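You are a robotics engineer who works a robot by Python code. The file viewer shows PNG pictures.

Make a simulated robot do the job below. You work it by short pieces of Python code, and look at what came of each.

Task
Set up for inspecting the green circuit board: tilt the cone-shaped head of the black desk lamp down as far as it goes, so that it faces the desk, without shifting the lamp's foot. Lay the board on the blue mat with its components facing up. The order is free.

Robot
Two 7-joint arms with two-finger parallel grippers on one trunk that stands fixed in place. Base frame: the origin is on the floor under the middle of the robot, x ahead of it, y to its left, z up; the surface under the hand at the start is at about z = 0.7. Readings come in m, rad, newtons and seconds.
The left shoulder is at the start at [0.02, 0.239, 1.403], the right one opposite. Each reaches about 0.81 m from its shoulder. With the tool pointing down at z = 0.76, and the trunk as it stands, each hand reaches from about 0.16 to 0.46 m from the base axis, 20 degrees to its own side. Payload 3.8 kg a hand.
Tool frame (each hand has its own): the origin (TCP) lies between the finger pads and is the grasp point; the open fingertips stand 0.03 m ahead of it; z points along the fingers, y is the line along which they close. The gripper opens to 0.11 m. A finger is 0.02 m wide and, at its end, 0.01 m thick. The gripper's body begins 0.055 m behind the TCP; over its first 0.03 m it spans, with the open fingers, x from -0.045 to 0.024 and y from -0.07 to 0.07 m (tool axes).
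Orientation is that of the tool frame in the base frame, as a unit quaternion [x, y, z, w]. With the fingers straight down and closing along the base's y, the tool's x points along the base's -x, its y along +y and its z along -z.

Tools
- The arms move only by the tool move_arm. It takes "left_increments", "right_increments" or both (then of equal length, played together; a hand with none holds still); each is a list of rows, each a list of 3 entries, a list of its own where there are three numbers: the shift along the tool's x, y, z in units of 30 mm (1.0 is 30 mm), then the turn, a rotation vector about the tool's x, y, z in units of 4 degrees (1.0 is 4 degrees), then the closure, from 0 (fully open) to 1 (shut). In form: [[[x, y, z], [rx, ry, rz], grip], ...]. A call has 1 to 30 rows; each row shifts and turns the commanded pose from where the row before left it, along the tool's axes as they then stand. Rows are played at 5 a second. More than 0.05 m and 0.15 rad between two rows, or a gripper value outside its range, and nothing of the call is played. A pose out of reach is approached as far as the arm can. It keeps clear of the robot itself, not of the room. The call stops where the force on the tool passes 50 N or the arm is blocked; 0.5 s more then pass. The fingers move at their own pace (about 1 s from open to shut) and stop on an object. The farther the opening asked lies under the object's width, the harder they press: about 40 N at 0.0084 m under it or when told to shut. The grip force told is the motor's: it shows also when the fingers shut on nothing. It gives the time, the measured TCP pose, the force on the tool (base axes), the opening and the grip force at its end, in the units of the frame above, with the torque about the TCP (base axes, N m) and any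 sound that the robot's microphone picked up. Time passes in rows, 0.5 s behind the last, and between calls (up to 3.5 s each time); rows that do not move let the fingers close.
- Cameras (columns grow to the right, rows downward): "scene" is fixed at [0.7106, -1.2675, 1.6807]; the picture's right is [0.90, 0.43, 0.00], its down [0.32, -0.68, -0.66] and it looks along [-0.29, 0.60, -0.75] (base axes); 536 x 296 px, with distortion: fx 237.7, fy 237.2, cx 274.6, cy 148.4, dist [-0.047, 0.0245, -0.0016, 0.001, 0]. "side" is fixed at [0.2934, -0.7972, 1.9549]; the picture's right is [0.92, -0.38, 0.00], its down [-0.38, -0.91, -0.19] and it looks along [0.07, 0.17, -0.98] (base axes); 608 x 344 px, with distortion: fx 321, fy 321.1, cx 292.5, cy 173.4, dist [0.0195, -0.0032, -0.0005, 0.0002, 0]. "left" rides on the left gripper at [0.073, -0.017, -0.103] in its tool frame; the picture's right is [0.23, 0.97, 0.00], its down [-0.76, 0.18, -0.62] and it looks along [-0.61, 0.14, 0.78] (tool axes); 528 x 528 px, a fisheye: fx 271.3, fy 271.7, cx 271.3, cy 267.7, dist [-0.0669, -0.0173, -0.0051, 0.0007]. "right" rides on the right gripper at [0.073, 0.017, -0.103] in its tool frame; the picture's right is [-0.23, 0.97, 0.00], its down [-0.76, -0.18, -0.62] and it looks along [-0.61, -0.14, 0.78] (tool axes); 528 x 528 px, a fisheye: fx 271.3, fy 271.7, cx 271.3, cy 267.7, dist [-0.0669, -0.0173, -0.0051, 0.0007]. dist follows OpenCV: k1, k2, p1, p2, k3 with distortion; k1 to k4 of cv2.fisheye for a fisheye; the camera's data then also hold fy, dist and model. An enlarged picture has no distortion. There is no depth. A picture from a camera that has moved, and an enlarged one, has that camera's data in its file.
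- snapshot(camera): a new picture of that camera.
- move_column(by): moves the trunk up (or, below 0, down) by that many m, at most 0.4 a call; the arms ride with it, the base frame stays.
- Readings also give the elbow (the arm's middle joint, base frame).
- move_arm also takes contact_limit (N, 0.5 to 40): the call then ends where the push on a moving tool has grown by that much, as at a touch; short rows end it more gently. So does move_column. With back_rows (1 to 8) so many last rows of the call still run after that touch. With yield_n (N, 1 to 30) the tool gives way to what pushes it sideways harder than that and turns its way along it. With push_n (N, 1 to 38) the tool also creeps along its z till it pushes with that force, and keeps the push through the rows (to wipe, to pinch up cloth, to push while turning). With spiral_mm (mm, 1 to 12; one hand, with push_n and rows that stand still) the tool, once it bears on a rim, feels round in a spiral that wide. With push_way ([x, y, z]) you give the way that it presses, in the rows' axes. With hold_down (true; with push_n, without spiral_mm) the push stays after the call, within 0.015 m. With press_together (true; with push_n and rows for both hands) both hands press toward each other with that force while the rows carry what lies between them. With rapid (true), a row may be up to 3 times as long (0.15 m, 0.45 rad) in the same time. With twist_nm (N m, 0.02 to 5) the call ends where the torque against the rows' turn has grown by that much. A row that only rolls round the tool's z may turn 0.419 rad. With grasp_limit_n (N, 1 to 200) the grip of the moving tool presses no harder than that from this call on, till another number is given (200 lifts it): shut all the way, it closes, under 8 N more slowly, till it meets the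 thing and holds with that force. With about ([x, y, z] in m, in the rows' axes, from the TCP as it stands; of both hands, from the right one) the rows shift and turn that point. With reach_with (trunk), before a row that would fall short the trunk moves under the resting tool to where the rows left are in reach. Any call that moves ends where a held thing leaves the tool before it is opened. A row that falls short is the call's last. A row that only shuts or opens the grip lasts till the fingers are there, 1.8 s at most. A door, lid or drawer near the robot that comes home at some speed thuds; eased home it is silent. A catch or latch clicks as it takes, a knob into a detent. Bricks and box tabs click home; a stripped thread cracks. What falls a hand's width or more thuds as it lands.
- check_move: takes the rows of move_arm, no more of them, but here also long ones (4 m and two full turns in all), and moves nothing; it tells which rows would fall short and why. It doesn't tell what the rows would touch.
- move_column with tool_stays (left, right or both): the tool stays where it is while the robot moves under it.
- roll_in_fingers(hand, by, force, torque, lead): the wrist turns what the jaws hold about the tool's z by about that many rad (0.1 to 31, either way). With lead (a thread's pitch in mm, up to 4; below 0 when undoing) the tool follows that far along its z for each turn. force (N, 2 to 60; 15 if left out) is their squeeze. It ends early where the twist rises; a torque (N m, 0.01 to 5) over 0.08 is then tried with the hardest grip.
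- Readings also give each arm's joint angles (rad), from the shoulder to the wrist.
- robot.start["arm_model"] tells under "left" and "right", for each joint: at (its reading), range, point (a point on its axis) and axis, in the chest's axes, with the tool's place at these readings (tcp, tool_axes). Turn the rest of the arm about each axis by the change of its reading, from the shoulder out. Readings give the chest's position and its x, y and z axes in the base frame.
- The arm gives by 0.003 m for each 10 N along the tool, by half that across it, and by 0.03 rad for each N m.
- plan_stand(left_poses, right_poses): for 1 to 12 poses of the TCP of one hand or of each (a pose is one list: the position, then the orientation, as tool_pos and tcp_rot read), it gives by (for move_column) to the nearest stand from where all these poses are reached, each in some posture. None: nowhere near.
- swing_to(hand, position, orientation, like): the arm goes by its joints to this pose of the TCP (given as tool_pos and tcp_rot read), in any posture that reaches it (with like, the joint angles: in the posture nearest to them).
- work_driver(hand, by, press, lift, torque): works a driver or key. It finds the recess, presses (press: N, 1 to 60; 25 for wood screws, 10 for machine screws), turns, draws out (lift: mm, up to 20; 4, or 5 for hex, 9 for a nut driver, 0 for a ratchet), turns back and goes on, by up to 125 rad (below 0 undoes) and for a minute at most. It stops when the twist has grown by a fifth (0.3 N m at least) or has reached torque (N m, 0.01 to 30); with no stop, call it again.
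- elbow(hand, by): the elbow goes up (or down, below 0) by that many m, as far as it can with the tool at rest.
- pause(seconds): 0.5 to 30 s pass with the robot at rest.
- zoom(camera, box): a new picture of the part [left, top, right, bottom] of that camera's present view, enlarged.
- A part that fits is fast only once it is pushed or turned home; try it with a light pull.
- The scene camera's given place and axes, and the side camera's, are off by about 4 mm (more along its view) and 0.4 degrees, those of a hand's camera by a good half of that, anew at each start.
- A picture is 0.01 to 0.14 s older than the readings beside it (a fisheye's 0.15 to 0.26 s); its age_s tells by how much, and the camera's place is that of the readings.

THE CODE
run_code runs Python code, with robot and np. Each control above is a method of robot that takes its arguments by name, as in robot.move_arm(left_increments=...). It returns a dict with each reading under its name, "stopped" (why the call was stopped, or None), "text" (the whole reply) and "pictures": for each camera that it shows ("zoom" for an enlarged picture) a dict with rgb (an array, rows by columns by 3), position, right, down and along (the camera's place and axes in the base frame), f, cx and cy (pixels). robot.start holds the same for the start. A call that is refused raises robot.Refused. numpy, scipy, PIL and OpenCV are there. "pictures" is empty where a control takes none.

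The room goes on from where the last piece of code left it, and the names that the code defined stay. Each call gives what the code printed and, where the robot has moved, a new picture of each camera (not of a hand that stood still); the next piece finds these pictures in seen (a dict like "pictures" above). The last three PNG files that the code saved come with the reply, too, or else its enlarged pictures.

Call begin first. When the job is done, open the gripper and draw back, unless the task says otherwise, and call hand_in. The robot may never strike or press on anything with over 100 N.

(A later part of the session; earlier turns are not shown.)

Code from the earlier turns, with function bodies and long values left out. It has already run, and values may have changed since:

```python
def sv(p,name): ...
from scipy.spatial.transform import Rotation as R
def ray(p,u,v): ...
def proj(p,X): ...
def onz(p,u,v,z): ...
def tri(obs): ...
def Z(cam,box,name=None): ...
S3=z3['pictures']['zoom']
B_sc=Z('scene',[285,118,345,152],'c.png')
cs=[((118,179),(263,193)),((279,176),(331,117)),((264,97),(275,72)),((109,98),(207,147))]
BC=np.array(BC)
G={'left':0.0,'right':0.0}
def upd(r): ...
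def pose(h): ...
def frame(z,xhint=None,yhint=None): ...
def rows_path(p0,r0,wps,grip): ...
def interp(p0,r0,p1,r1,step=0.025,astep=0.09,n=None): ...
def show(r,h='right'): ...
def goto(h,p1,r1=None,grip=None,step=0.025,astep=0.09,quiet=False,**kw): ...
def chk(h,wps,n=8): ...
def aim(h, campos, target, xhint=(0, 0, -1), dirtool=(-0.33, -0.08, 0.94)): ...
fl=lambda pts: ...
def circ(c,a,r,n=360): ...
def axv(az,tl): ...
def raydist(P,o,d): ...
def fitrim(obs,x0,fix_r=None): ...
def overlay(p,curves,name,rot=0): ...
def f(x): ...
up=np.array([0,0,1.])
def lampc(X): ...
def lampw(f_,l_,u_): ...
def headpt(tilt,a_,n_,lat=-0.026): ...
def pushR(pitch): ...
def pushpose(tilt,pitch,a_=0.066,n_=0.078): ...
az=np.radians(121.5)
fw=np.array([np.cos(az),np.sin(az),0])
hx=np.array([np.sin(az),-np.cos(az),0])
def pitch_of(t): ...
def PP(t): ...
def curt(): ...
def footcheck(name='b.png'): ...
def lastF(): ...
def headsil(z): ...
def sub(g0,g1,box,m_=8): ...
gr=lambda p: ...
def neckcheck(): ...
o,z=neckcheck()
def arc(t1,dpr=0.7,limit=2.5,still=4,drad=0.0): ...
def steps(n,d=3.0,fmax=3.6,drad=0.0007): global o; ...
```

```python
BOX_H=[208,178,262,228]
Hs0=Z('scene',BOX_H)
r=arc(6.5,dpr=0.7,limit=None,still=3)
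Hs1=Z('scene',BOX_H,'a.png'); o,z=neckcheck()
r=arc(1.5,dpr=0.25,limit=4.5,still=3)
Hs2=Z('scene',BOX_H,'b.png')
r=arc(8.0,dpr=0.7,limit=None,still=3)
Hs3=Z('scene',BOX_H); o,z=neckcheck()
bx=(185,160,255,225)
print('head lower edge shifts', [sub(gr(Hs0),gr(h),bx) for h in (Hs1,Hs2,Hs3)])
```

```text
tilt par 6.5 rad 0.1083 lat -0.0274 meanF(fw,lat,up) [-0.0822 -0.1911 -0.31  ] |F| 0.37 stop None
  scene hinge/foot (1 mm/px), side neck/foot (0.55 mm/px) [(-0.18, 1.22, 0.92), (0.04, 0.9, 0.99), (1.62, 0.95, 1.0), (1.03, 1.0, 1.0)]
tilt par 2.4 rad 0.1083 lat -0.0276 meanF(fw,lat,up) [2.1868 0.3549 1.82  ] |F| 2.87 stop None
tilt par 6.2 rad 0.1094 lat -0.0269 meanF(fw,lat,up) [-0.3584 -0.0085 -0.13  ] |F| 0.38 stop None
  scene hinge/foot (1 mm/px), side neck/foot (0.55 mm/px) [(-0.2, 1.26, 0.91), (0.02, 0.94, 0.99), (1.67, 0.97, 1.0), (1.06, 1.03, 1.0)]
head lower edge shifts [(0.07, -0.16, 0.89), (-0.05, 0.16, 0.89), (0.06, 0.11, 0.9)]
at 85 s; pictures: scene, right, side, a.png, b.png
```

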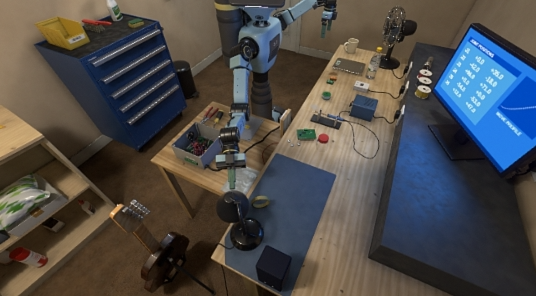

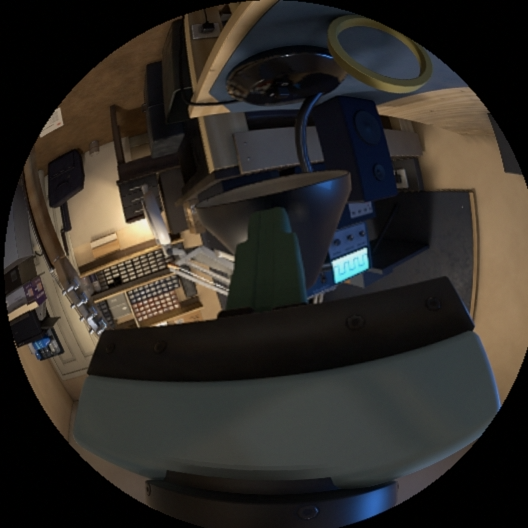

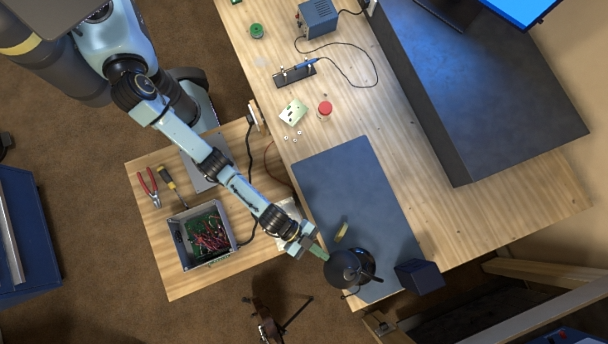

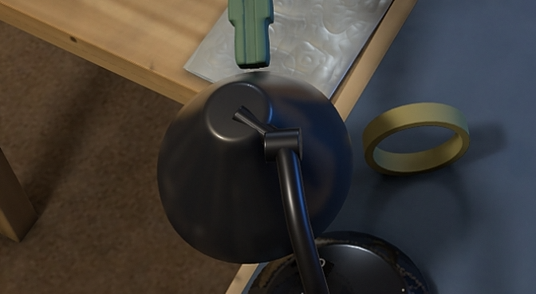

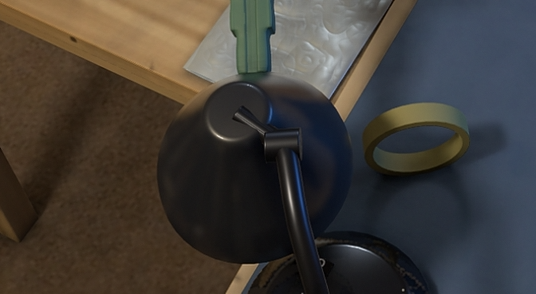

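```python
r=arc(1.0,dpr=0.25,limit=4.0,still=3)
if lastF()<4.0:
    r=arc(curt()[0]-0.7,dpr=0.15,limit=max(1.5,4.5-lastF()),still=3)
Hs4=Z('scene',BOX_H,'b.png')
r=arc(12.0,dpr=0.8,limit=None,still=2)
Hs5=Z('scene',BOX_H); o,z=neckcheck()
print('head lower edge shifts', [sub(gr(Hs0),gr(h),bx) for h in (Hs4,Hs5)])
```

```text
tilt par 2.3 rad 0.1097 lat -0.0280 meanF(fw,lat,up) [2.6681 0.2394 1.12  ] |F| 2.90 stop None
stopped: stopped in row 3 (right hand): the force on the tool changed by as much as was asked; the commanded pose now lies on the row's line, as far along as the tool got [-1.2, 1.0, -0.3]
tilt par 2.2 rad 0.1098 lat -0.0279 meanF(fw,lat,up) [ 1.7996  0.317  -0.63  ] |F| 1.93 stop None
tilt par 11.6 rad 0.1085 lat -0.0277 meanF(fw,lat,up) [0.0074 0.1218 0.47  ] |F| 0.49 stop None
  scene hinge/foot (1 mm/px), side neck/foot (0.55 mm/px) [(-0.24, 1.36, 0.9), (-0.07, 1.02, 0.99), (1.76, 1.03, 1.0), (1.15, 1.07, 1.0)]
head lower edge shifts [(-0.09, 0.04, 0.89), (-0.06, -0.22, 0.89)]
at 95 s; pictures: scene, right, side, b.png
```

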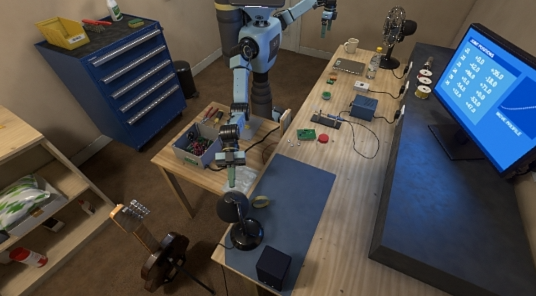

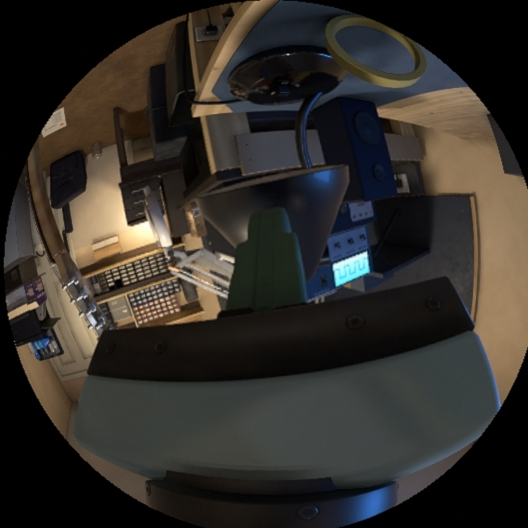

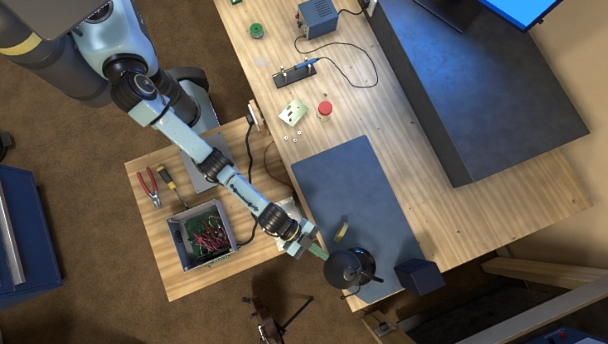

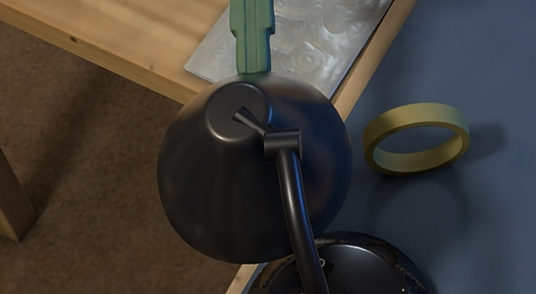

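```python
r=arc(4.5,dpr=0.7,limit=3.0,still=2)
r=arc(-0.7,dpr=0.22,limit=4.5,still=2)
Hs6=Z('scene',BOX_H,'b.png')
r=arc(12.0,dpr=0.8,limit=None,still=2)
Hs7=Z('scene',BOX_H); o,z=neckcheck()
print('head lower edge shifts', [sub(gr(Hs0),gr(h),bx) for h in (Hs6,Hs7)])
```

```text
tilt par 5.1 rad 0.1085 lat -0.0280 meanF(fw,lat,up) [ 0.3498  0.0033 -0.5   ] |F| 0.61 stop None
stopped: stopped in row 21 (right hand): the force on the tool changed by as much as was asked; the commanded pose now lies on the row's line, as far along as the tool got [-0.5, 1.3, 0.4]
tilt par 3.0 rad 0.1086 lat -0.0266 meanF(fw,lat,up) [ 2.5644  0.5042 -0.16  ] |F| 2.62 stop None
tilt par 11.0 rad 0.1101 lat -0.0258 meanF(fw,lat,up) [-0.1854  0.0154 -0.21  ] |F| 0.28 stop None
  scene hinge/foot (1 mm/px), side neck/foot (0.55 mm/px) [(-0.29, 1.5, 0.89), (-0.16, 1.09, 0.99), (1.87, 1.08, 1.0), (1.22, 1.15, 0.99)]
head lower edge shifts [(-0.11, -0.03, 0.89), (-0.21, -0.11, 0.89)]
at 105 s; pictures: scene, side, b.png
```

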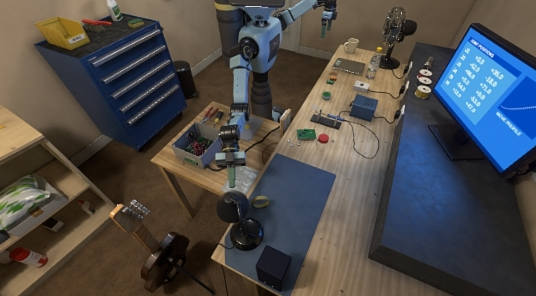

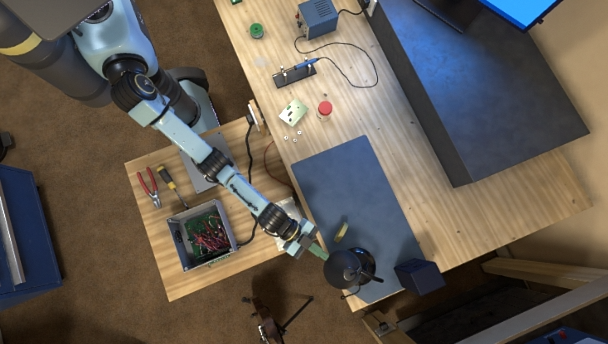

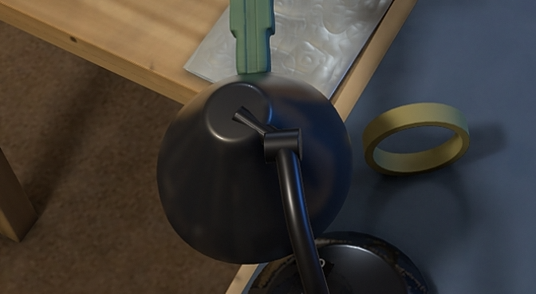

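```python
p0,r0=pose('right')
r=goto('right',p0+fw*0.07+up*0.05,r0,step=0.015)
p=robot.snapshot(camera='right')['pictures']['right']
V6=Z('right',[170,50,380,260]); overlay(V6,[(circ(headpt(t,0.081,0.024),axv(az,np.radians(t)),0.061,50),c) for t,c in ((2,(255,0,0)),)],'a.png',2)
r=upd(robot.move_column(by=0.14)); show(r)
o,z=neckcheck()
```

```text
stop: None | t 107.1 pos [ 0.3126 -0.8173  0.9808] rot [ 0.405  0.726 -0.271  0.486] F [0.0, -0.7, -1.5] M [0.0, 0.03, -0.04] w 0.0 gf 28.5 elbow [0.129, -0.4632, 0.8543] q [0.419, 0.689, 0.99, 1.6, 0.101, -1.216, -0.098] chest [0.001, 0.0003, 1.0625]
   > right joints allow a turn about the tool's z of: [6.283, -4.014]
stop: None | t 109.3 pos [ 0.3144 -0.8181  1.1178] rot [ 0.406  0.726 -0.27   0.485] F [0.7, 0.3, -0.1] M [-0.01, 0.02, 0.0] w 0.0 gf 28.2 elbow [0.1293, -0.4614, 0.9978] q [0.419, 0.688, 0.99, 1.599, 0.101, -1.216, -0.099] chest [-0.0009, -0.0007, 1.2021]
  scene hinge/foot (1 mm/px), side neck/foot (0.55 mm/px) [(-0.29, 1.48, 0.89), (-0.16, 1.09, 0.99), (1.86, 1.08, 1.0), (1.21, 1.12, 0.99)]
at 109 s; pictures: scene, right, left, side, a.png
```

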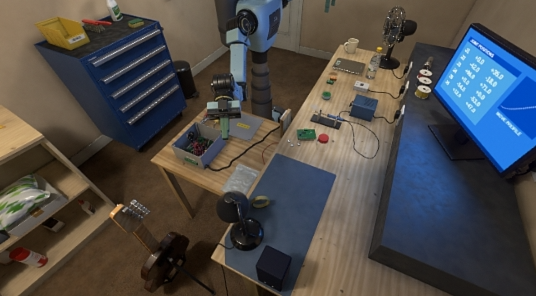

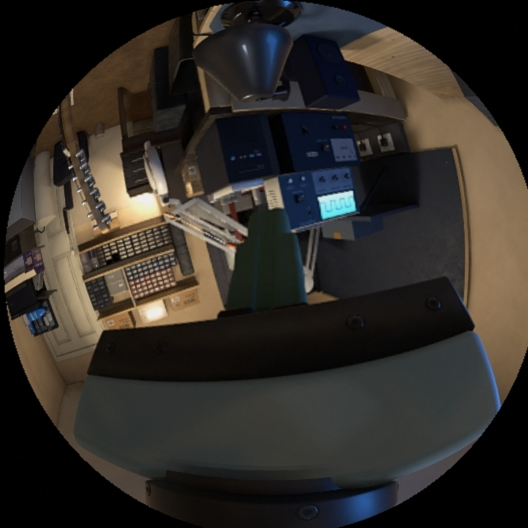

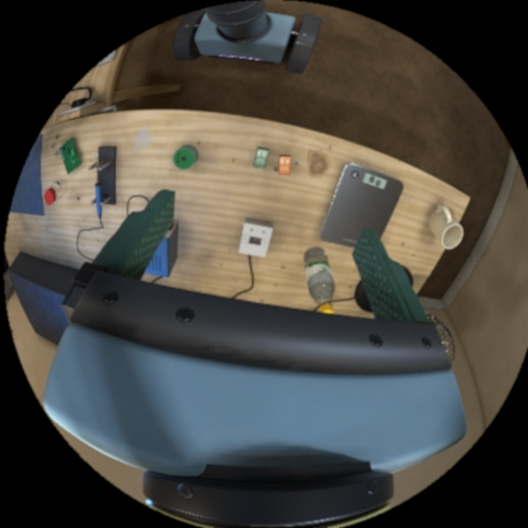

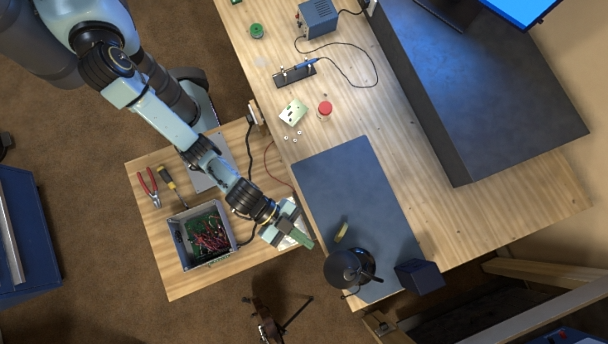

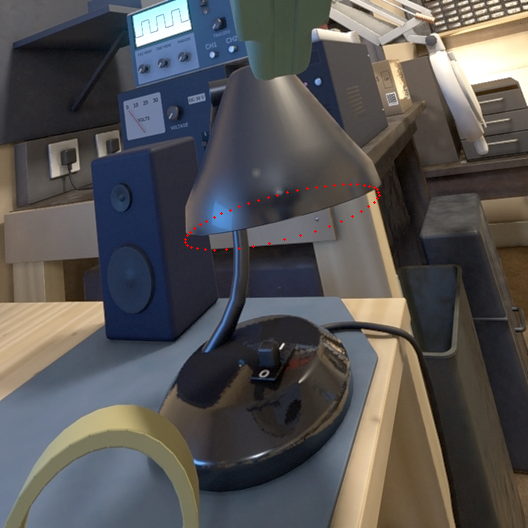

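```python
def gR(yaw,tilt):
    y=np.radians(yaw); t=np.radians(tilt); L=np.array([np.cos(y),np.sin(y),0])
    return frame(L*np.sin(t)-up*np.cos(t),xhint=-L)
Bc=BC.mean(0); Rg=gR(27,20)
hov=np.array([Bc[0]-0.02,Bc[1]-0.01,0.93])
pk=np.array([Bc[0]-0.01,Bc[1]-0.005,0.795]); pl=np.array([0.50,-0.65,0.797])
c=chk('right',[([0.40,-0.58,1.05],gR(-15,35)),(hov,Rg),(pk,Rg),(pk+[0,0,0.1],Rg),(pl+[0,0,0.1],gR(0,20)),(pl,gR(0,20))],n=4)
r=goto('right',[0.40,-0.58,1.05],gR(-15,35),grip=0.0)
```

```text
right hand would fall short: row 24 (row 24: the arm is stretched; short by 0.006 m and 0.0 rad; the last pose is in reach with the trunk moved by -0.05 m; with reach_with the robot looks for a place from which the rows are in reach)
stop: None | t 112.1 pos [ 0.3988 -0.5797  1.0531] rot [ 0.124  0.946 -0.038  0.299] F [-0.6, -0.5, -0.1] M [-0.03, 0.03, 0.01] w 0.1096 gf 0.1 elbow [0.1278, -0.446, 0.9802] q [0.367, 0.646, 0.648, 1.873, 0.569, -1.927, -0.15] chest [-0.001, -0.0007, 1.2018]
   > right joints allow a turn about the tool's z of: [3.316, -3.316]
at 112 s; pictures: scene, right, side
```

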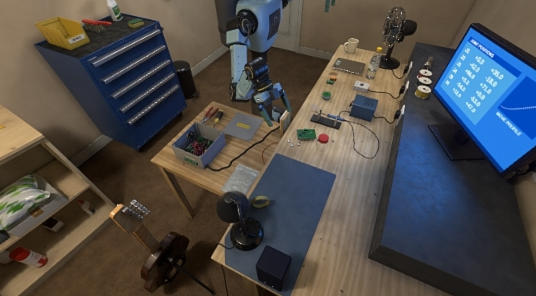

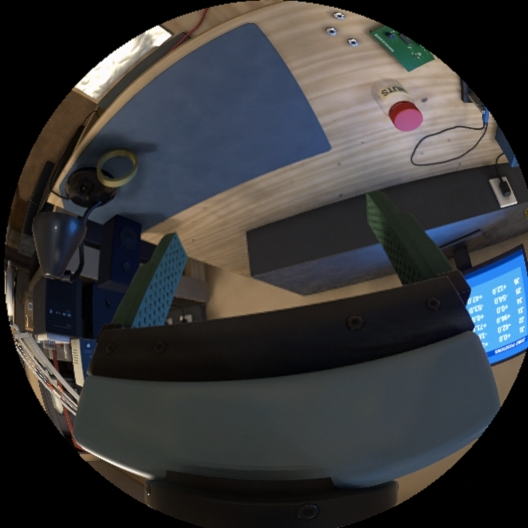

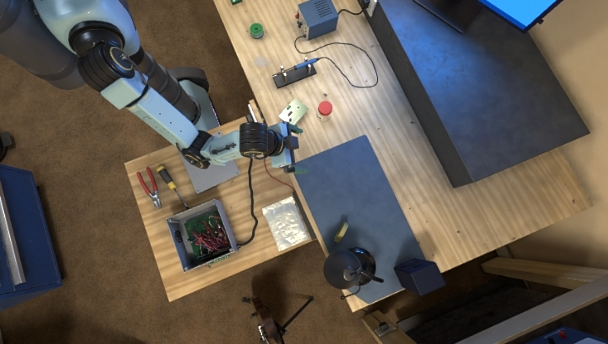

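```python
M1=seen['right']
r=upd(robot.elbow(hand='right',by=0.18)); show(r)
c=chk('right',[(hov,Rg),(pk,Rg)],n=6)
if 'every row' in c['text']:
    r=goto('right',hov+[0,0,0.05],Rg); r=goto('right',hov,Rg)
    p=robot.snapshot(camera='right')['pictures']['right']; uv=proj(p,Bc); print(uv)
    W1=Z('right',[uv[0]-95,max(0,uv[1]-80),uv[0]+95,uv[1]+90])
    overlay(W1,[(BC,(255,0,0))],'a.png')
```

```text
stop: None | t 114.4 pos [ 0.3992 -0.5798  1.0533] rot [ 0.124  0.945 -0.038  0.299] F [-0.1, 0.1, 0.2] M [0.04, 0.01, 0.0] w 0.1096 gf 0.0 elbow [-0.002, -0.5587, 1.1584] q [-0.826, 1.356, 0.976, 1.871, 1.239, -1.176, 0.412] chest [-0.0014, -0.0001, 1.2024]
every row is in reach
stop: None | t 116.7 pos [ 0.4553 -0.3827  0.9807] rot [-0.228  0.958  0.04   0.166] F [-0.1, 0.3, 0.2] M [-0.02, 0.0, -0.01] w 0.1096 gf 0.1 elbow [0.1471, -0.5274, 1.2669] q [-0.908, 1.969, 0.606, 1.866, 1.681, -0.838, 0.096] chest [-0.0, -0.0002, 1.2008]
   > right joints allow a turn about the tool's z of: [2.967, -2.967]
stop: None | t 117.8 pos [ 0.4536 -0.3795  0.9295] rot [-0.232  0.957  0.041  0.17 ] F [0.5, 0.2, -0.7] M [0.0, 0.01, 0.03] w 0.1096 gf 0.1 elbow [0.1701, -0.5184, 1.2734] q [-0.981, 2.059, 0.475, 1.836, 1.662, -0.618, 0.122] chest [-0.0006, -0.0006, 1.203]
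   > right joints allow a turn about the tool's z of: [3.665, -3.142]
[262.5615 132.7198]
at 118 s; pictures: scene, right, side, a.png
```

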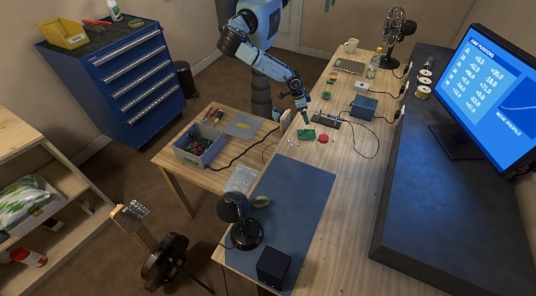

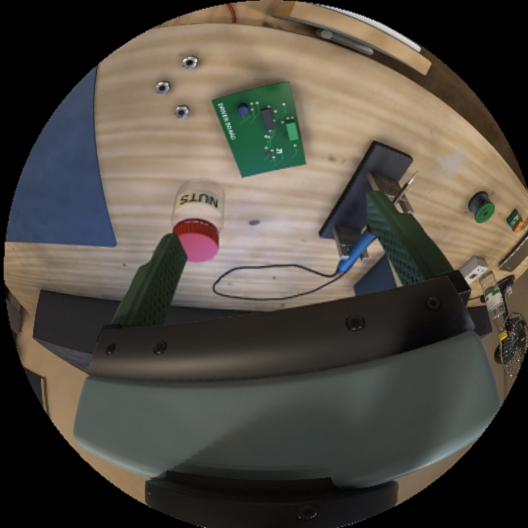

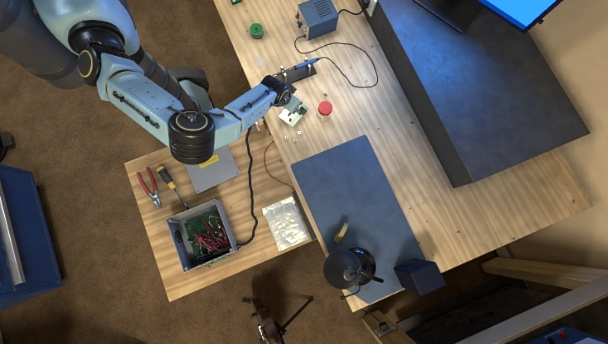

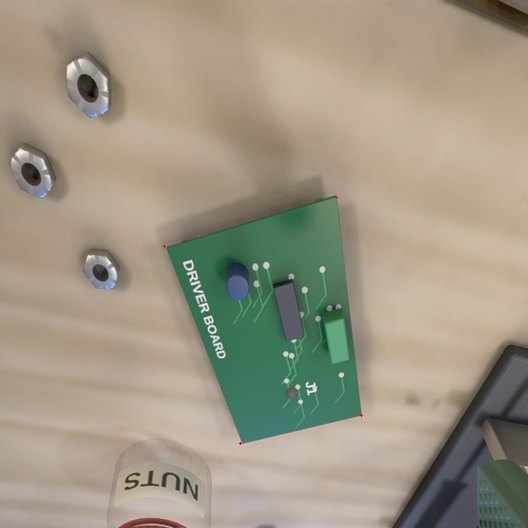

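```python
wc=[(166,247),(242,443),(361,415),(336,197)]
BC2=[]
for (a,b),w in zip(cs,wc):
    X,e=tri([(B_sc,*a),(S3,*b),(W1,*w),(W1,*w)]); BC2.append(X); print(X,e)
BC2=np.array(BC2); Bc=BC2.mean(0); Ld=(BC2[1]-BC2[0]+BC2[2]-BC2[3]); yaw=np.degrees(np.arctan2(Ld[1],Ld[0])); print(Bc,yaw)
print('knot',tri([(B_sc,423,200),(S3,398,61),(seen['right'],254,222)]))
print('knot2',tri([(B_sc,267,78),(W1,412,400)]))
print('mat corner',tri([(M1,331,149),(seen['right'],117,246),(S3,561,221)]))
Rg=gR(yaw,12)
tipg=np.array([Bc[0],Bc[1],0.766])+0.001*np.array([np.cos(np.radians(yaw)),np.sin(np.radians(yaw)),0])
pk=tipg-Rg.apply([0,0,0.03]); print(pk)
r=goto('right',pk+[0,0,0.04],Rg,step=0.012)
p=robot.snapshot(camera='right')['pictures']['right']
W2=Z('right',[130,110,420,340]); overlay(W2,[(BC2,(255,0,0))],'a.png');
z=Z('scene',[280,105,345,155],'b.png')
```

```text
[ 0.4462 -0.4244  0.7716] [0.002, 0.0015, 0.0003, 0.0003]
[ 0.5352 -0.3788  0.7715] [0.002, 0.0016, 0.0003, 0.0003]
[ 0.5034 -0.3168  0.772 ] [0.0015, 0.0017, 0.0001, 0.0001]
[ 0.4144 -0.3627  0.7741] [0.0013, 0.0013, 0.0, 0.0]
[ 0.4748 -0.3707  0.7723] 27.211951862680124
knot (array([ 0.6204, -0.3465,  0.7576]), [0.0021, 0.0025, 0.0004])
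knot2 (array([ 0.4955, -0.2867,  0.7598]), [0.0005, 0.0005])
mat corner (array([ 0.7   , -0.5546,  0.7577]), [0.0009, 0.0017, 0.0014])
[ 0.4701 -0.3731  0.7953]
stop: None | t 119.9 pos [ 0.4709 -0.3737  0.842 ] rot [-0.235  0.966  0.026  0.107] F [-0.4, -0.1, -0.2] M [0.0, 0.01, 0.0] w 0.1096 gf 0.1 elbow [0.2777, -0.4193, 1.2817] q [-1.157, 2.548, 0.136, 1.604, 2.449, -0.264, -0.339] chest [0.0004, -0.0008, 1.2004]
   > right hand out of reach, approached as far as the arm can: row 8 (row 8: joint 1, 2 at its end (1 is at the shoulder); short by 0.008 m and 0.017 rad)
   > right joints allow a turn about the tool's z of: [3.316, -2.618]
at 120 s; pictures: scene, right, side, a.png, b.png
```

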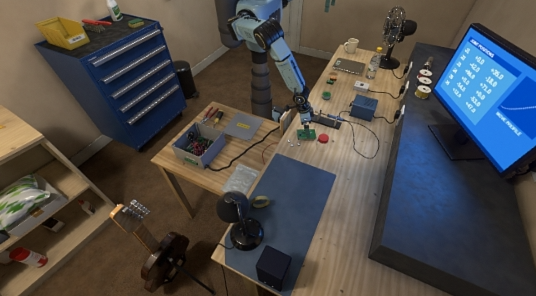

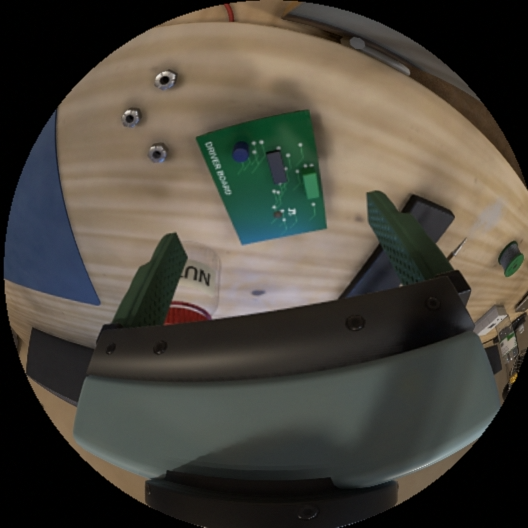

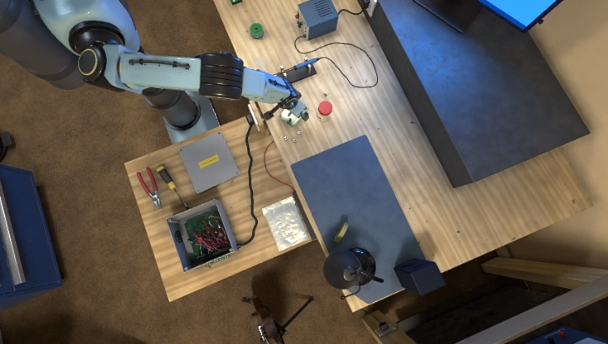

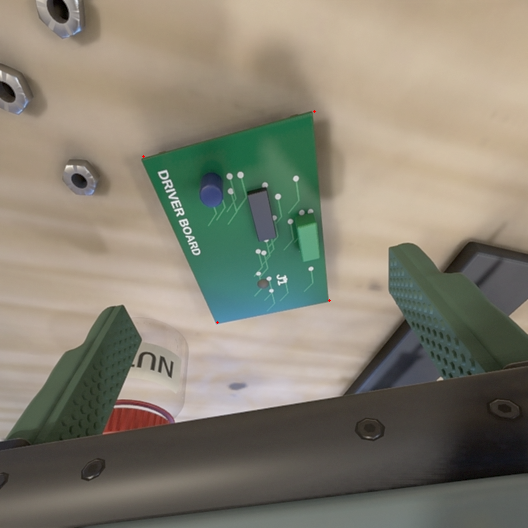

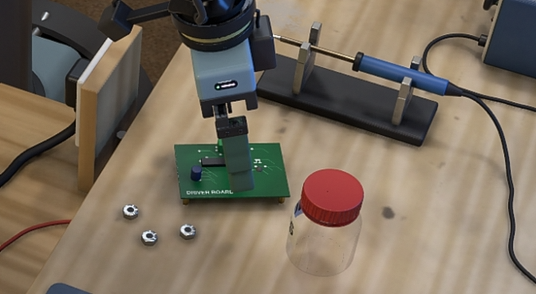

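```python
p0,r0=pose('right')
r=goto('right',p0+[0,0,0.04],r0,step=0.012)
r=upd(robot.elbow(hand='right',by=-0.15)); show(r)
c=chk('right',[(pk+[0,0,0.04],Rg),(pk-[0,0,0.01],Rg),(pk+[0,0,0.1],Rg),([0.485,-0.64,0.9],gR(0,12))],n=6)
```

```text
stop: None | t 121.1 pos [ 0.4696 -0.3738  0.8838] rot [-0.233  0.966  0.026  0.108] F [0.4, 0.0, 0.5] M [-0.01, 0.0, 0.03] w 0.1096 gf 0.1 elbow [0.2621, -0.4249, 1.3125] q [-1.042, 2.508, 0.14, 1.669, 2.335, -0.34, -0.239] chest [-0.0003, -0.0001, 1.2037]
   > right joints allow a turn about the tool's z of: [3.316, -2.967]
stop: None | t 122.4 pos [ 0.4694 -0.3734  0.8821] rot [-0.233  0.966  0.025  0.107] F [-0.4, 1.5, 0.1] M [0.03, -0.01, 0.02] w 0.1096 gf 0.0 elbow [0.229, -0.4819, 1.262] q [-1.164, 2.246, 0.501, 1.667, 1.801, -0.606, 0.075] chest [-0.0003, -0.0002, 1.2036]
   > right hand out of reach, approached as far as the arm can: row 1
right hand would fall short: row 6, 7, 8, 9, 10, 11, 12 (row 6: joint 1, 2 at its end (1 is at the shoulder); short by 0.008 m and 0.0 rad; another posture of the arm reaches the last pose; with reach_with the robot looks for a place from which the rows are in reach)
at 122 s; pictures: scene, right, side
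```

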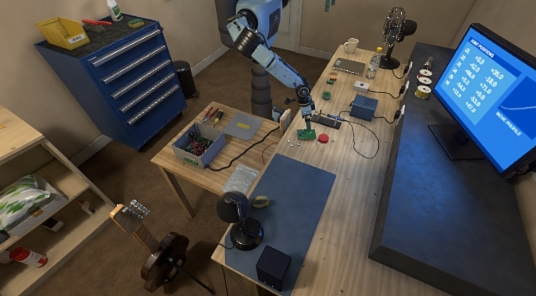

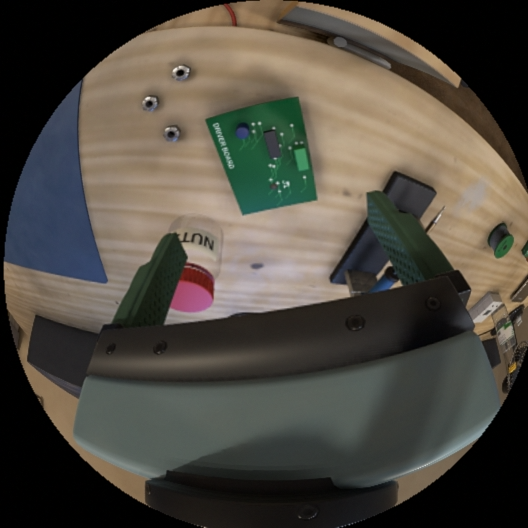

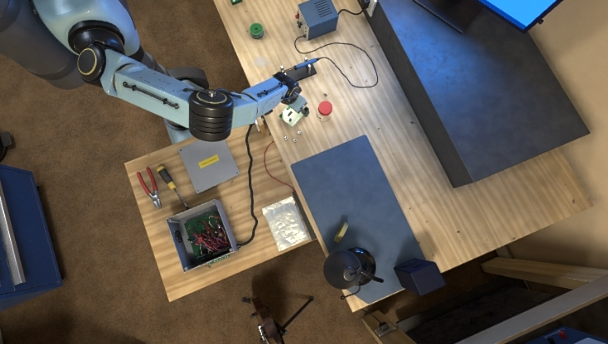

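```python
r=upd(robot.move_column(by=-0.10,tool_stays='right')); show(r)
pl=np.array([0.485,-0.64,0.797]); Rl=gR(0,12)
c=chk('right',[(pk+[0,0,0.04],Rg),(pk-[0,0,0.01],Rg),(pk+[0,0,0.1],Rg),(pl+[0,0,0.1],Rl),(pl-[0,0,0.01],Rl)],n=6)
```

```text
stop: None | t 124.4 pos [ 0.4698 -0.3739  0.8833] rot [-0.233  0.966  0.026  0.108] F [-0.6, 0.5, 0.2] M [0.01, 0.01, 0.0] w 0.1096 gf 0.1 elbow [0.19, -0.4941, 1.2076] q [-0.895, 2.175, 0.504, 1.758, 1.878, -0.833, 0.037] chest [-0.0003, -0.0002, 1.1062]
right hand would fall short: row 28, 29, 30 (row 28: joint 1, 5 at its end (1 is at the shoulder); short by 0.019 m and 0.0 rad; another posture of the arm reaches the last pose; with reach_with the robot looks for a place from which the rows are in reach)
at 124 s; pictures: scene, left, side
```

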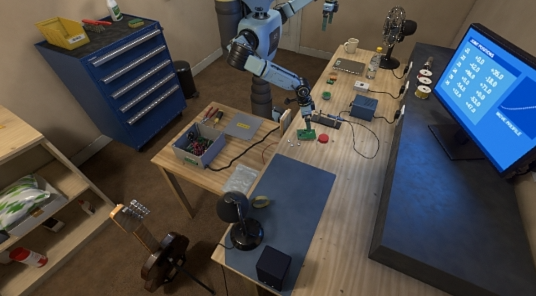

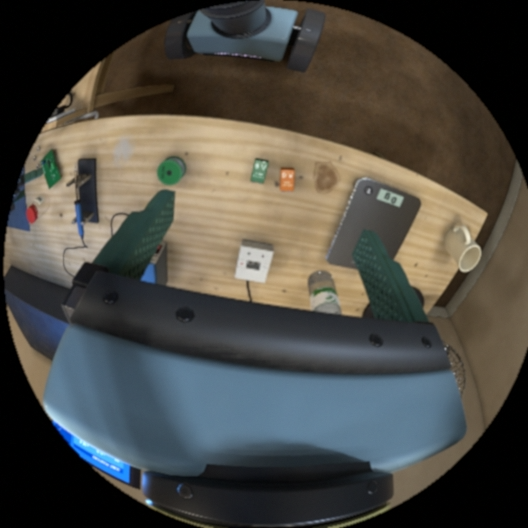

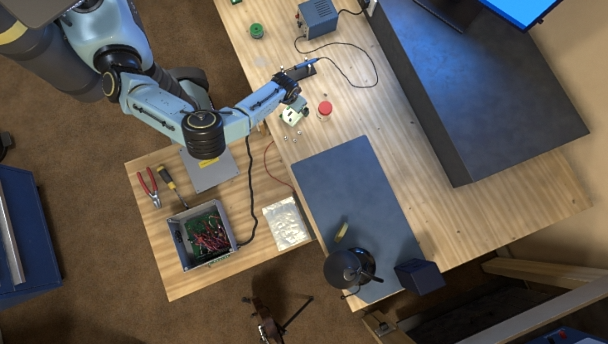

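```python
r=upd(robot.move_column(by=-0.07,tool_stays='right',contact_limit=15)); show(r)
c=chk('right',[(pk+[0,0,0.04],Rg),(pk-[0,0,0.01],Rg),(pk+[0,0,0.1],Rg),(pl+[0,0,0.1],Rl),(pl-[0,0,0.01],Rl)],n=6)
c=chk('right',[(pk+[0,0,0.04],Rg),(pk-[0,0,0.01],Rg),(pk+[0,0,0.1],Rg),(pl+[0,0,0.1],gR(-10,12)),(pl-[0,0,0.01],gR(-10,12))],n=6)
```

```text
stop: None | t 129.5 pos [ 0.4701 -0.3739  0.8832] rot [-0.233  0.966  0.026  0.108] F [-0.6, 0.0, -0.3] M [-0.02, 0.0, 0.04] w 0.1096 gf 0.0 elbow [0.1663, -0.4994, 1.1577] q [-0.737, 2.159, 0.536, 1.756, 1.958, -1.009, 0.0] chest [0.0002, 0.0005, 1.0337]
every row is in reach
every row is in reach
at 129 s; pictures: scene, left, side
```

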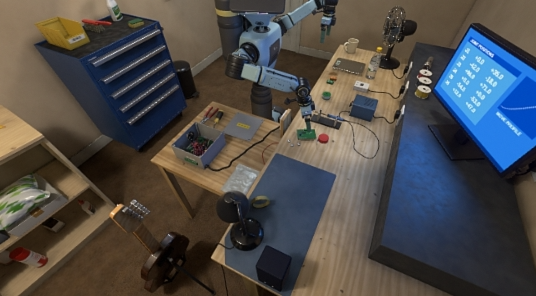

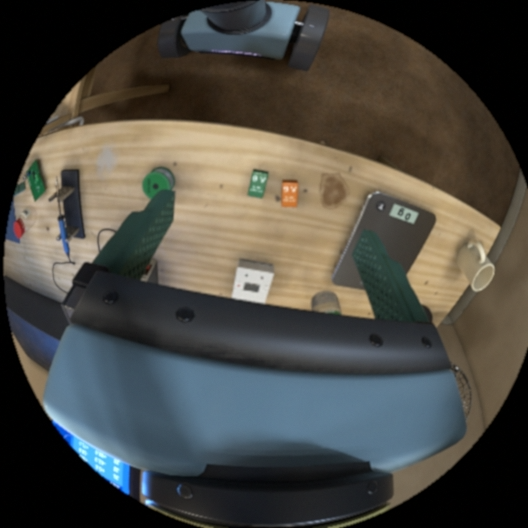

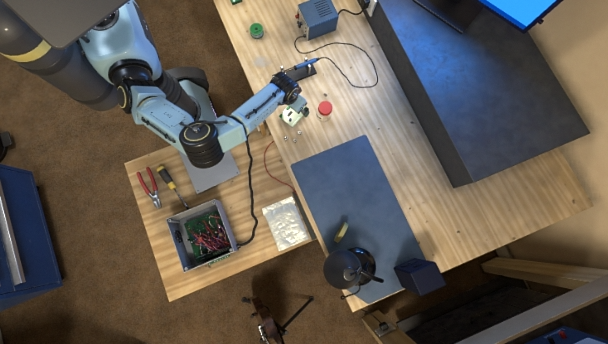

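```python
r=goto('right',pk+[0,0,0.03],Rg,step=0.012,grip=0.12)
r=goto('right',pk+[0,0,0.008],Rg,step=0.004,contact_limit=4)
r=goto('right',pk+[0,0,-0.002],Rg,step=0.0015,contact_limit=3)
p=robot.snapshot(camera='right')['pictures']['right']
W3=Z('right',[130,100,420,340]); 
pp,rr_=pose('right')
overlay(W3,[(BC2,(255,0,0)),([pp+rr_.apply([0,0,0.03])],(255,255,0))],'a.png');
z=Z('scene',[285,112,335,152],'b.png')
```

```text
stop: None | t 130.8 pos [ 0.4691 -0.3724  0.8231] rot [-0.234  0.966  0.027  0.102] F [0.2, 0.0, 0.3] M [0.0, 0.07, -0.02] w 0.0964 gf 0.0 elbow [0.1838, -0.4962, 1.1398] q [-0.866, 2.178, 0.51, 1.756, 1.899, -0.874, 0.03] chest [0.0003, 0.0005, 1.0337]
   > right joints allow a turn about the tool's z of: [3.316, -2.967]
stop: None | t 132.2 pos [ 0.4703 -0.3739  0.804 ] rot [-0.235  0.966  0.022  0.104] F [0.3, -0.6, -0.4] M [-0.01, 0.0, -0.01] w 0.0964 gf 0.1 elbow [0.193, -0.4918, 1.1361] q [-0.913, 2.19, 0.501, 1.747, 1.873, -0.826, 0.042] chest [0.0002, 0.0005, 1.0338]
   > right joints allow a turn about the tool's z of: [3.316, -2.967]
stop: None | t 134.1 pos [ 0.4708 -0.3734  0.7946] rot [-0.234  0.967  0.025  0.099] F [0.4, -0.4, -0.2] M [-0.01, 0.02, 0.02] w 0.0964 gf 0.1 elbow [0.1975, -0.4882, 1.1284] q [-0.944, 2.199, 0.506, 1.735, 1.878, -0.81, 0.038] chest [0.0002, 0.0005, 1.0338]
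   > right joints allow a turn about the tool's z of: [3.316, -2.967]
at 134 s; pictures: scene, right, side, a.png, b.png
```

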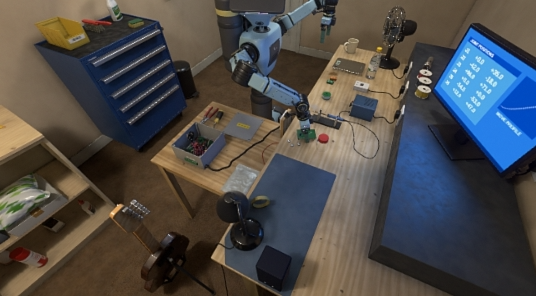

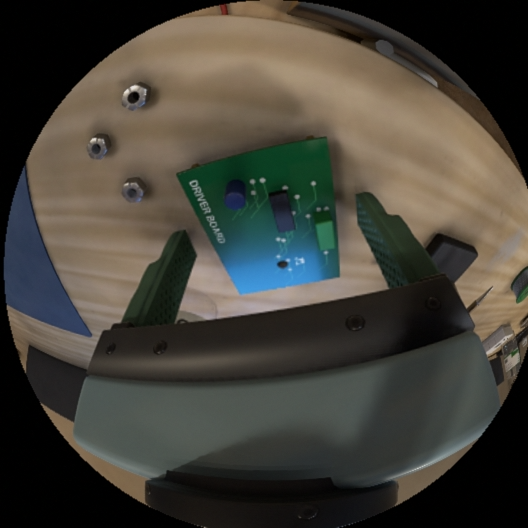

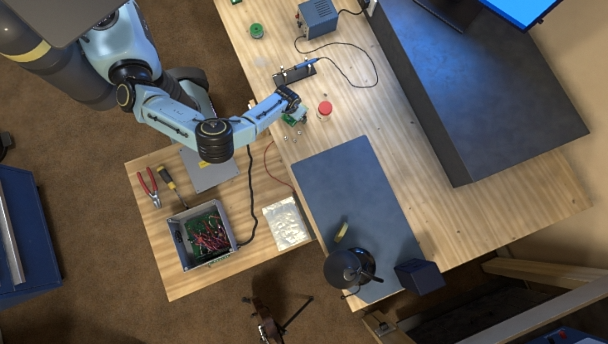

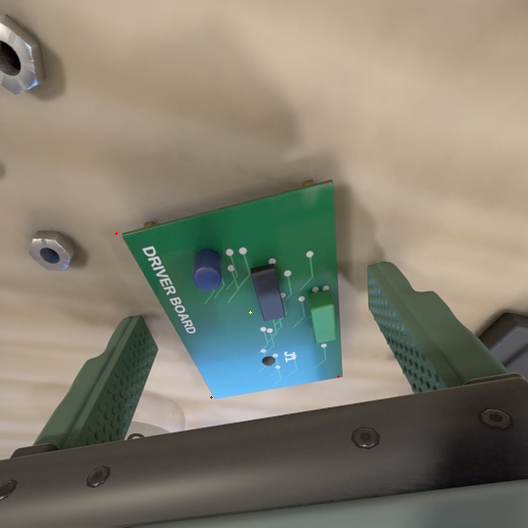

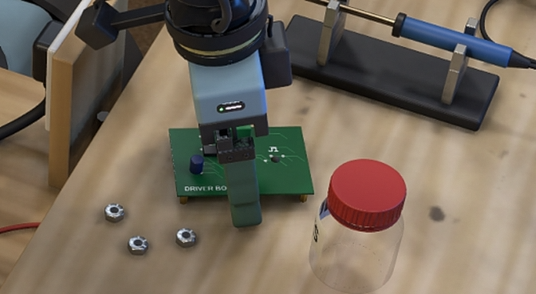

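```python
pp,rr_=pose('right')
r=goto('right',pp+[0,0,-0.002]+rr_.apply([0,0.001,0]),step=0.0006,contact_limit=2.5)
G['right']=1.0
r=upd(robot.move_arm(right_increments=[[[0,0,0],[0,0,0],1.0]]*8,grasp_limit_n=12)); show(r); print(r.get('right_mean force'))
W4=Z('right',[130,100,420,340],'a.png'); z=Z('scene',[285,112,335,152],'b.png')
grip_pose=pose('right')
```

```text
stop: None | t 135.2 pos [ 0.47   -0.3731  0.7925] rot [-0.234  0.967  0.025  0.099] F [-0.2, -0.3, -0.4] M [-0.03, -0.01, 0.01] w 0.0964 gf 0.1 elbow [0.1987, -0.4909, 1.1306] q [-0.949, 2.201, 0.504, 1.735, 1.876, -0.805, 0.038] chest [0.0002, 0.0005, 1.0338]
   > right joints allow a turn about the tool's z of: [3.316, -2.967]
stop: None | t 138.8 pos [ 0.4701 -0.3731  0.7926] rot [-0.234  0.967  0.025  0.099] F [0.0, 0.3, -0.5] M [-0.01, 0.02, 0.0] w 0.0692 gf 9.9 elbow [0.1987, -0.4909, 1.1306] q [-0.948, 2.201, 0.504, 1.735, 1.876, -0.805, 0.04] chest [0.0002, 0.0005, 1.0338]
   > right joints allow a turn about the tool's z of: [3.316, -2.967]
[0.1, 0.18, -0.1]
at 139 s; pictures: scene, right, side, a.png, b.png
```

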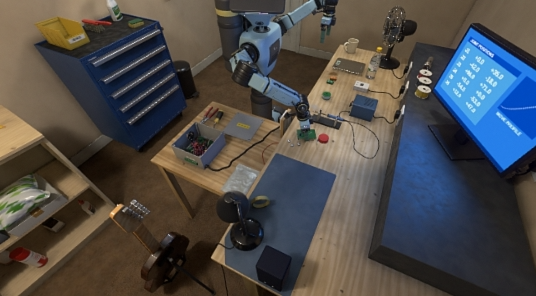

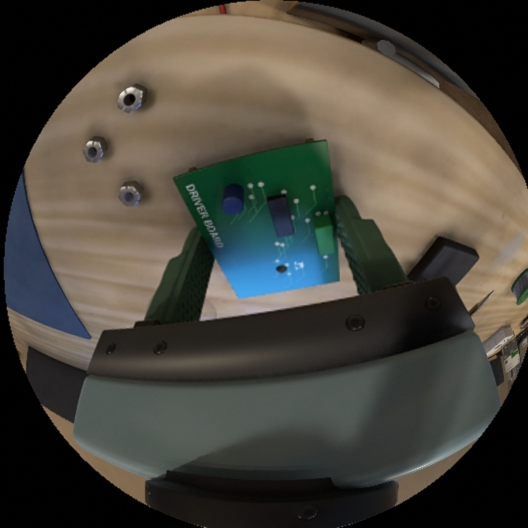

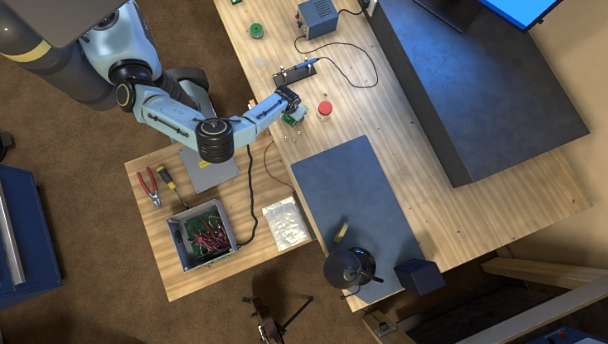

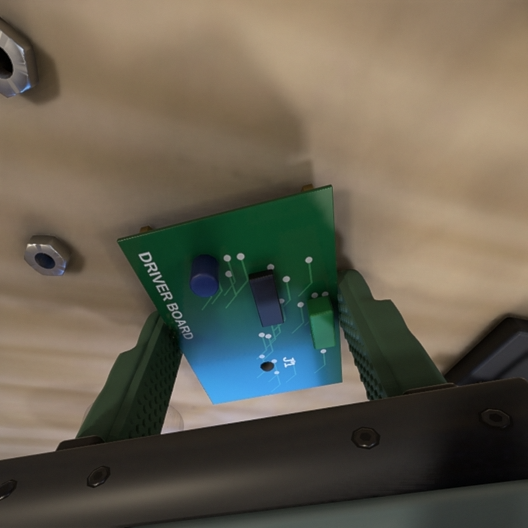

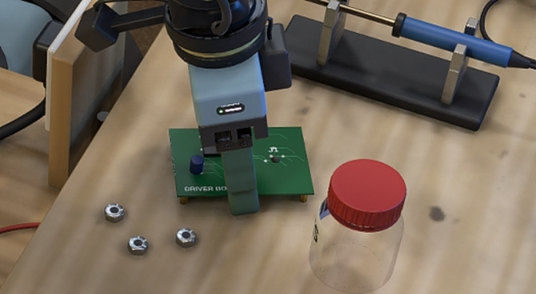

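```python
pp,rr_=pose('right')
r=goto('right',pp+[0,0,0.02],step=0.003)
r=upd(robot.pause(seconds=1.0)); print(r['right_mean force'],r['right_grip_width'])
W5=Z('right',[130,100,420,340],'a.png'); z=Z('scene',[285,108,335,148],'b.png')
print(sub(gr(W4),gr(W5),(135,245,260,330)))
```

```text
stop: None | t 140.5 pos [ 0.47   -0.3717  0.8116] rot [-0.234  0.967  0.025  0.099] F [0.5, 0.1, -0.2] M [0.0, -0.03, -0.01] w 0.0692 gf 9.9 elbow [0.192, -0.4931, 1.1362] q [-0.899, 2.19, 0.51, 1.747, 1.892, -0.852, 0.033] chest [0.0002, 0.0005, 1.0338]
   > right joints allow a turn about the tool's z of: [3.316, -2.967]
[0.07, -0.28, -0.18] 0.0692
(0.04, 0.0, 0.95)
at 142 s; pictures: scene, right, side, a.png, b.png
```

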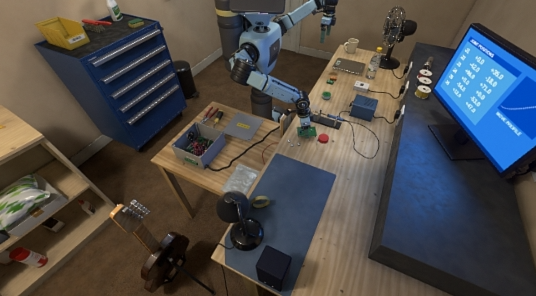

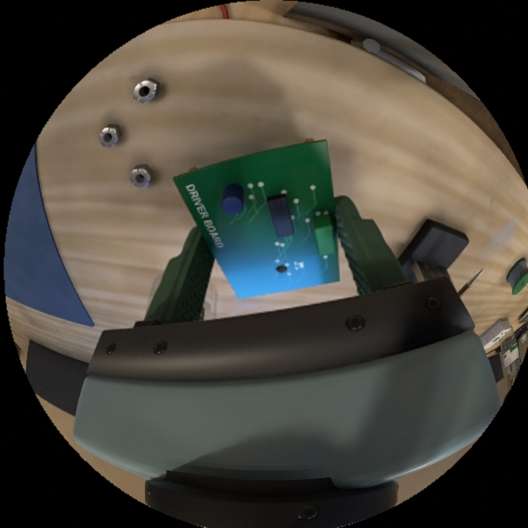

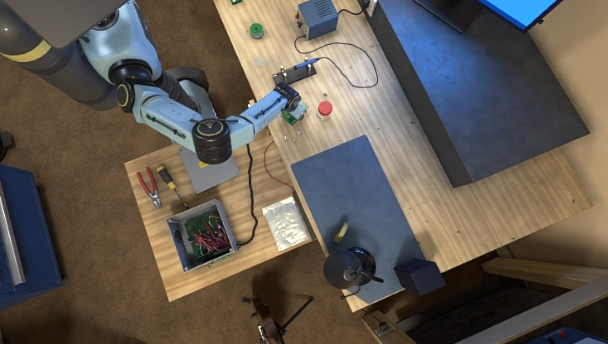

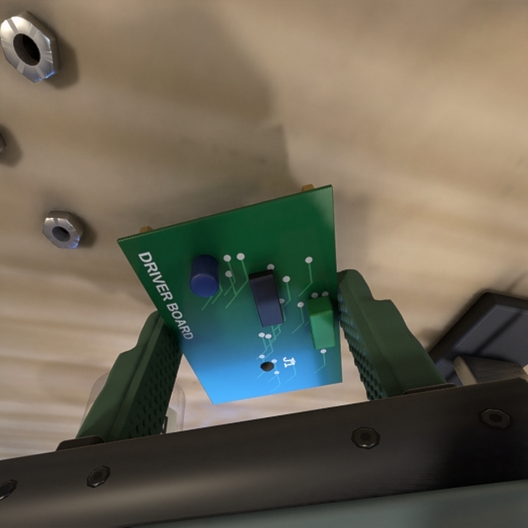

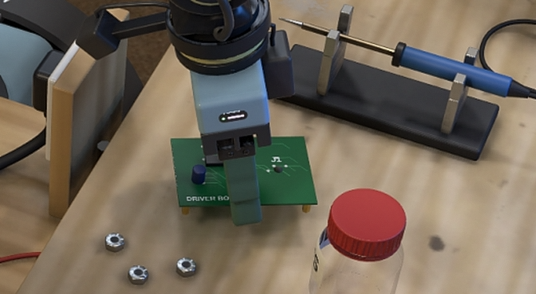

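```python
gp,grr=grip_pose
Rl=R.from_euler('z',-27,degrees=True)*grr
ok=None
for xy in ([0.49,-0.665],[0.485,-0.655],[0.485,-0.64]):
    pl=np.array([xy[0],xy[1],gp[2]+0.002])
    c=chk('right',[([gp[0],gp[1],0.895],grr),([pl[0],pl[1],0.895],Rl),(pl-[0,0,0.008],Rl)],n=8)
    if 'every row' in c['text']: ok=pl; break
print(ok)
if ok is not None:
    r=goto('right',[gp[0],gp[1],0.895],grr,step=0.01)
    r=goto('right',[pl[0],pl[1],0.895],Rl,step=0.013)
    r=goto('right',pl+[0,0,0.025],Rl,step=0.008)
    W6=Z('right',[130,100,420,340],'a.png'); print(sub(gr(W4),gr(W6),(135,245,260,330)))
    z=Z('scene',[250,130,340,215],'b.png')
```

```text
right hand would fall short: row 22, 23, 24 (row 22: joint 1, 5 at its end (1 is at the shoulder); short by 0.007 m and 0.0 rad; another posture of the arm reaches the last pose; with reach_with the robot looks for a place from which the rows are in reach)
right hand would fall short: row 24 (row 24: joint 1, 5 at its end (1 is at the shoulder); short by 0.006 m and 0.0 rad; another posture of the arm reaches the last pose; with reach_with the robot looks for a place from which the rows are in reach)
every row is in reach
[ 0.485  -0.64    0.7946]
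stop: None | t 143.8 pos [ 0.4717 -0.3727  0.8951] rot [-0.234  0.967  0.025  0.099] F [-0.5, -0.9, -0.2] M [0.0, 0.01, -0.02] w 0.0692 gf 10.3 elbow [0.1688, -0.4964, 1.1627] q [-0.724, 2.175, 0.548, 1.737, 1.986, -1.051, -0.01] chest [0.0003, 0.0005, 1.0338]
   > right joints allow a turn about the tool's z of: [3.316, -2.967]
stop: None | t 148.5 pos [ 0.4817 -0.6413  0.8967] rot [0.003 0.995 0.    0.101] F [-0.4, -0.1, -1.2] M [0.01, 0.03, -0.02] w 0.0692 gf 9.8 elbow [0.1768, -0.5102, 1.112] q [-0.951, 2.089, 0.55, 0.885, 2.171, -1.23, -0.375] chest [0.0002, 0.0006, 1.0338]
   > right joints allow a turn about the tool's z of: [3.491, -2.618]
stop: None | t 150.9 pos [ 0.4864 -0.6383  0.8193] rot [-0.005  0.995  0.     0.102] F [-0.2, 0.1, -0.2] M [0.01, -0.02, -0.01] w 0.0692 gf 10.0 elbow [0.1882, -0.5096, 1.0805] q [-1.15, 2.087, 0.588, 0.878, 2.225, -1.075, -0.412] chest [0.0002, 0.0004, 1.0338]
   > right joints allow a turn about the tool's z of: [3.665, -2.618]
(-0.01, -0.01, 0.86)
at 151 s; pictures: scene, right, side, a.png, b.png
```

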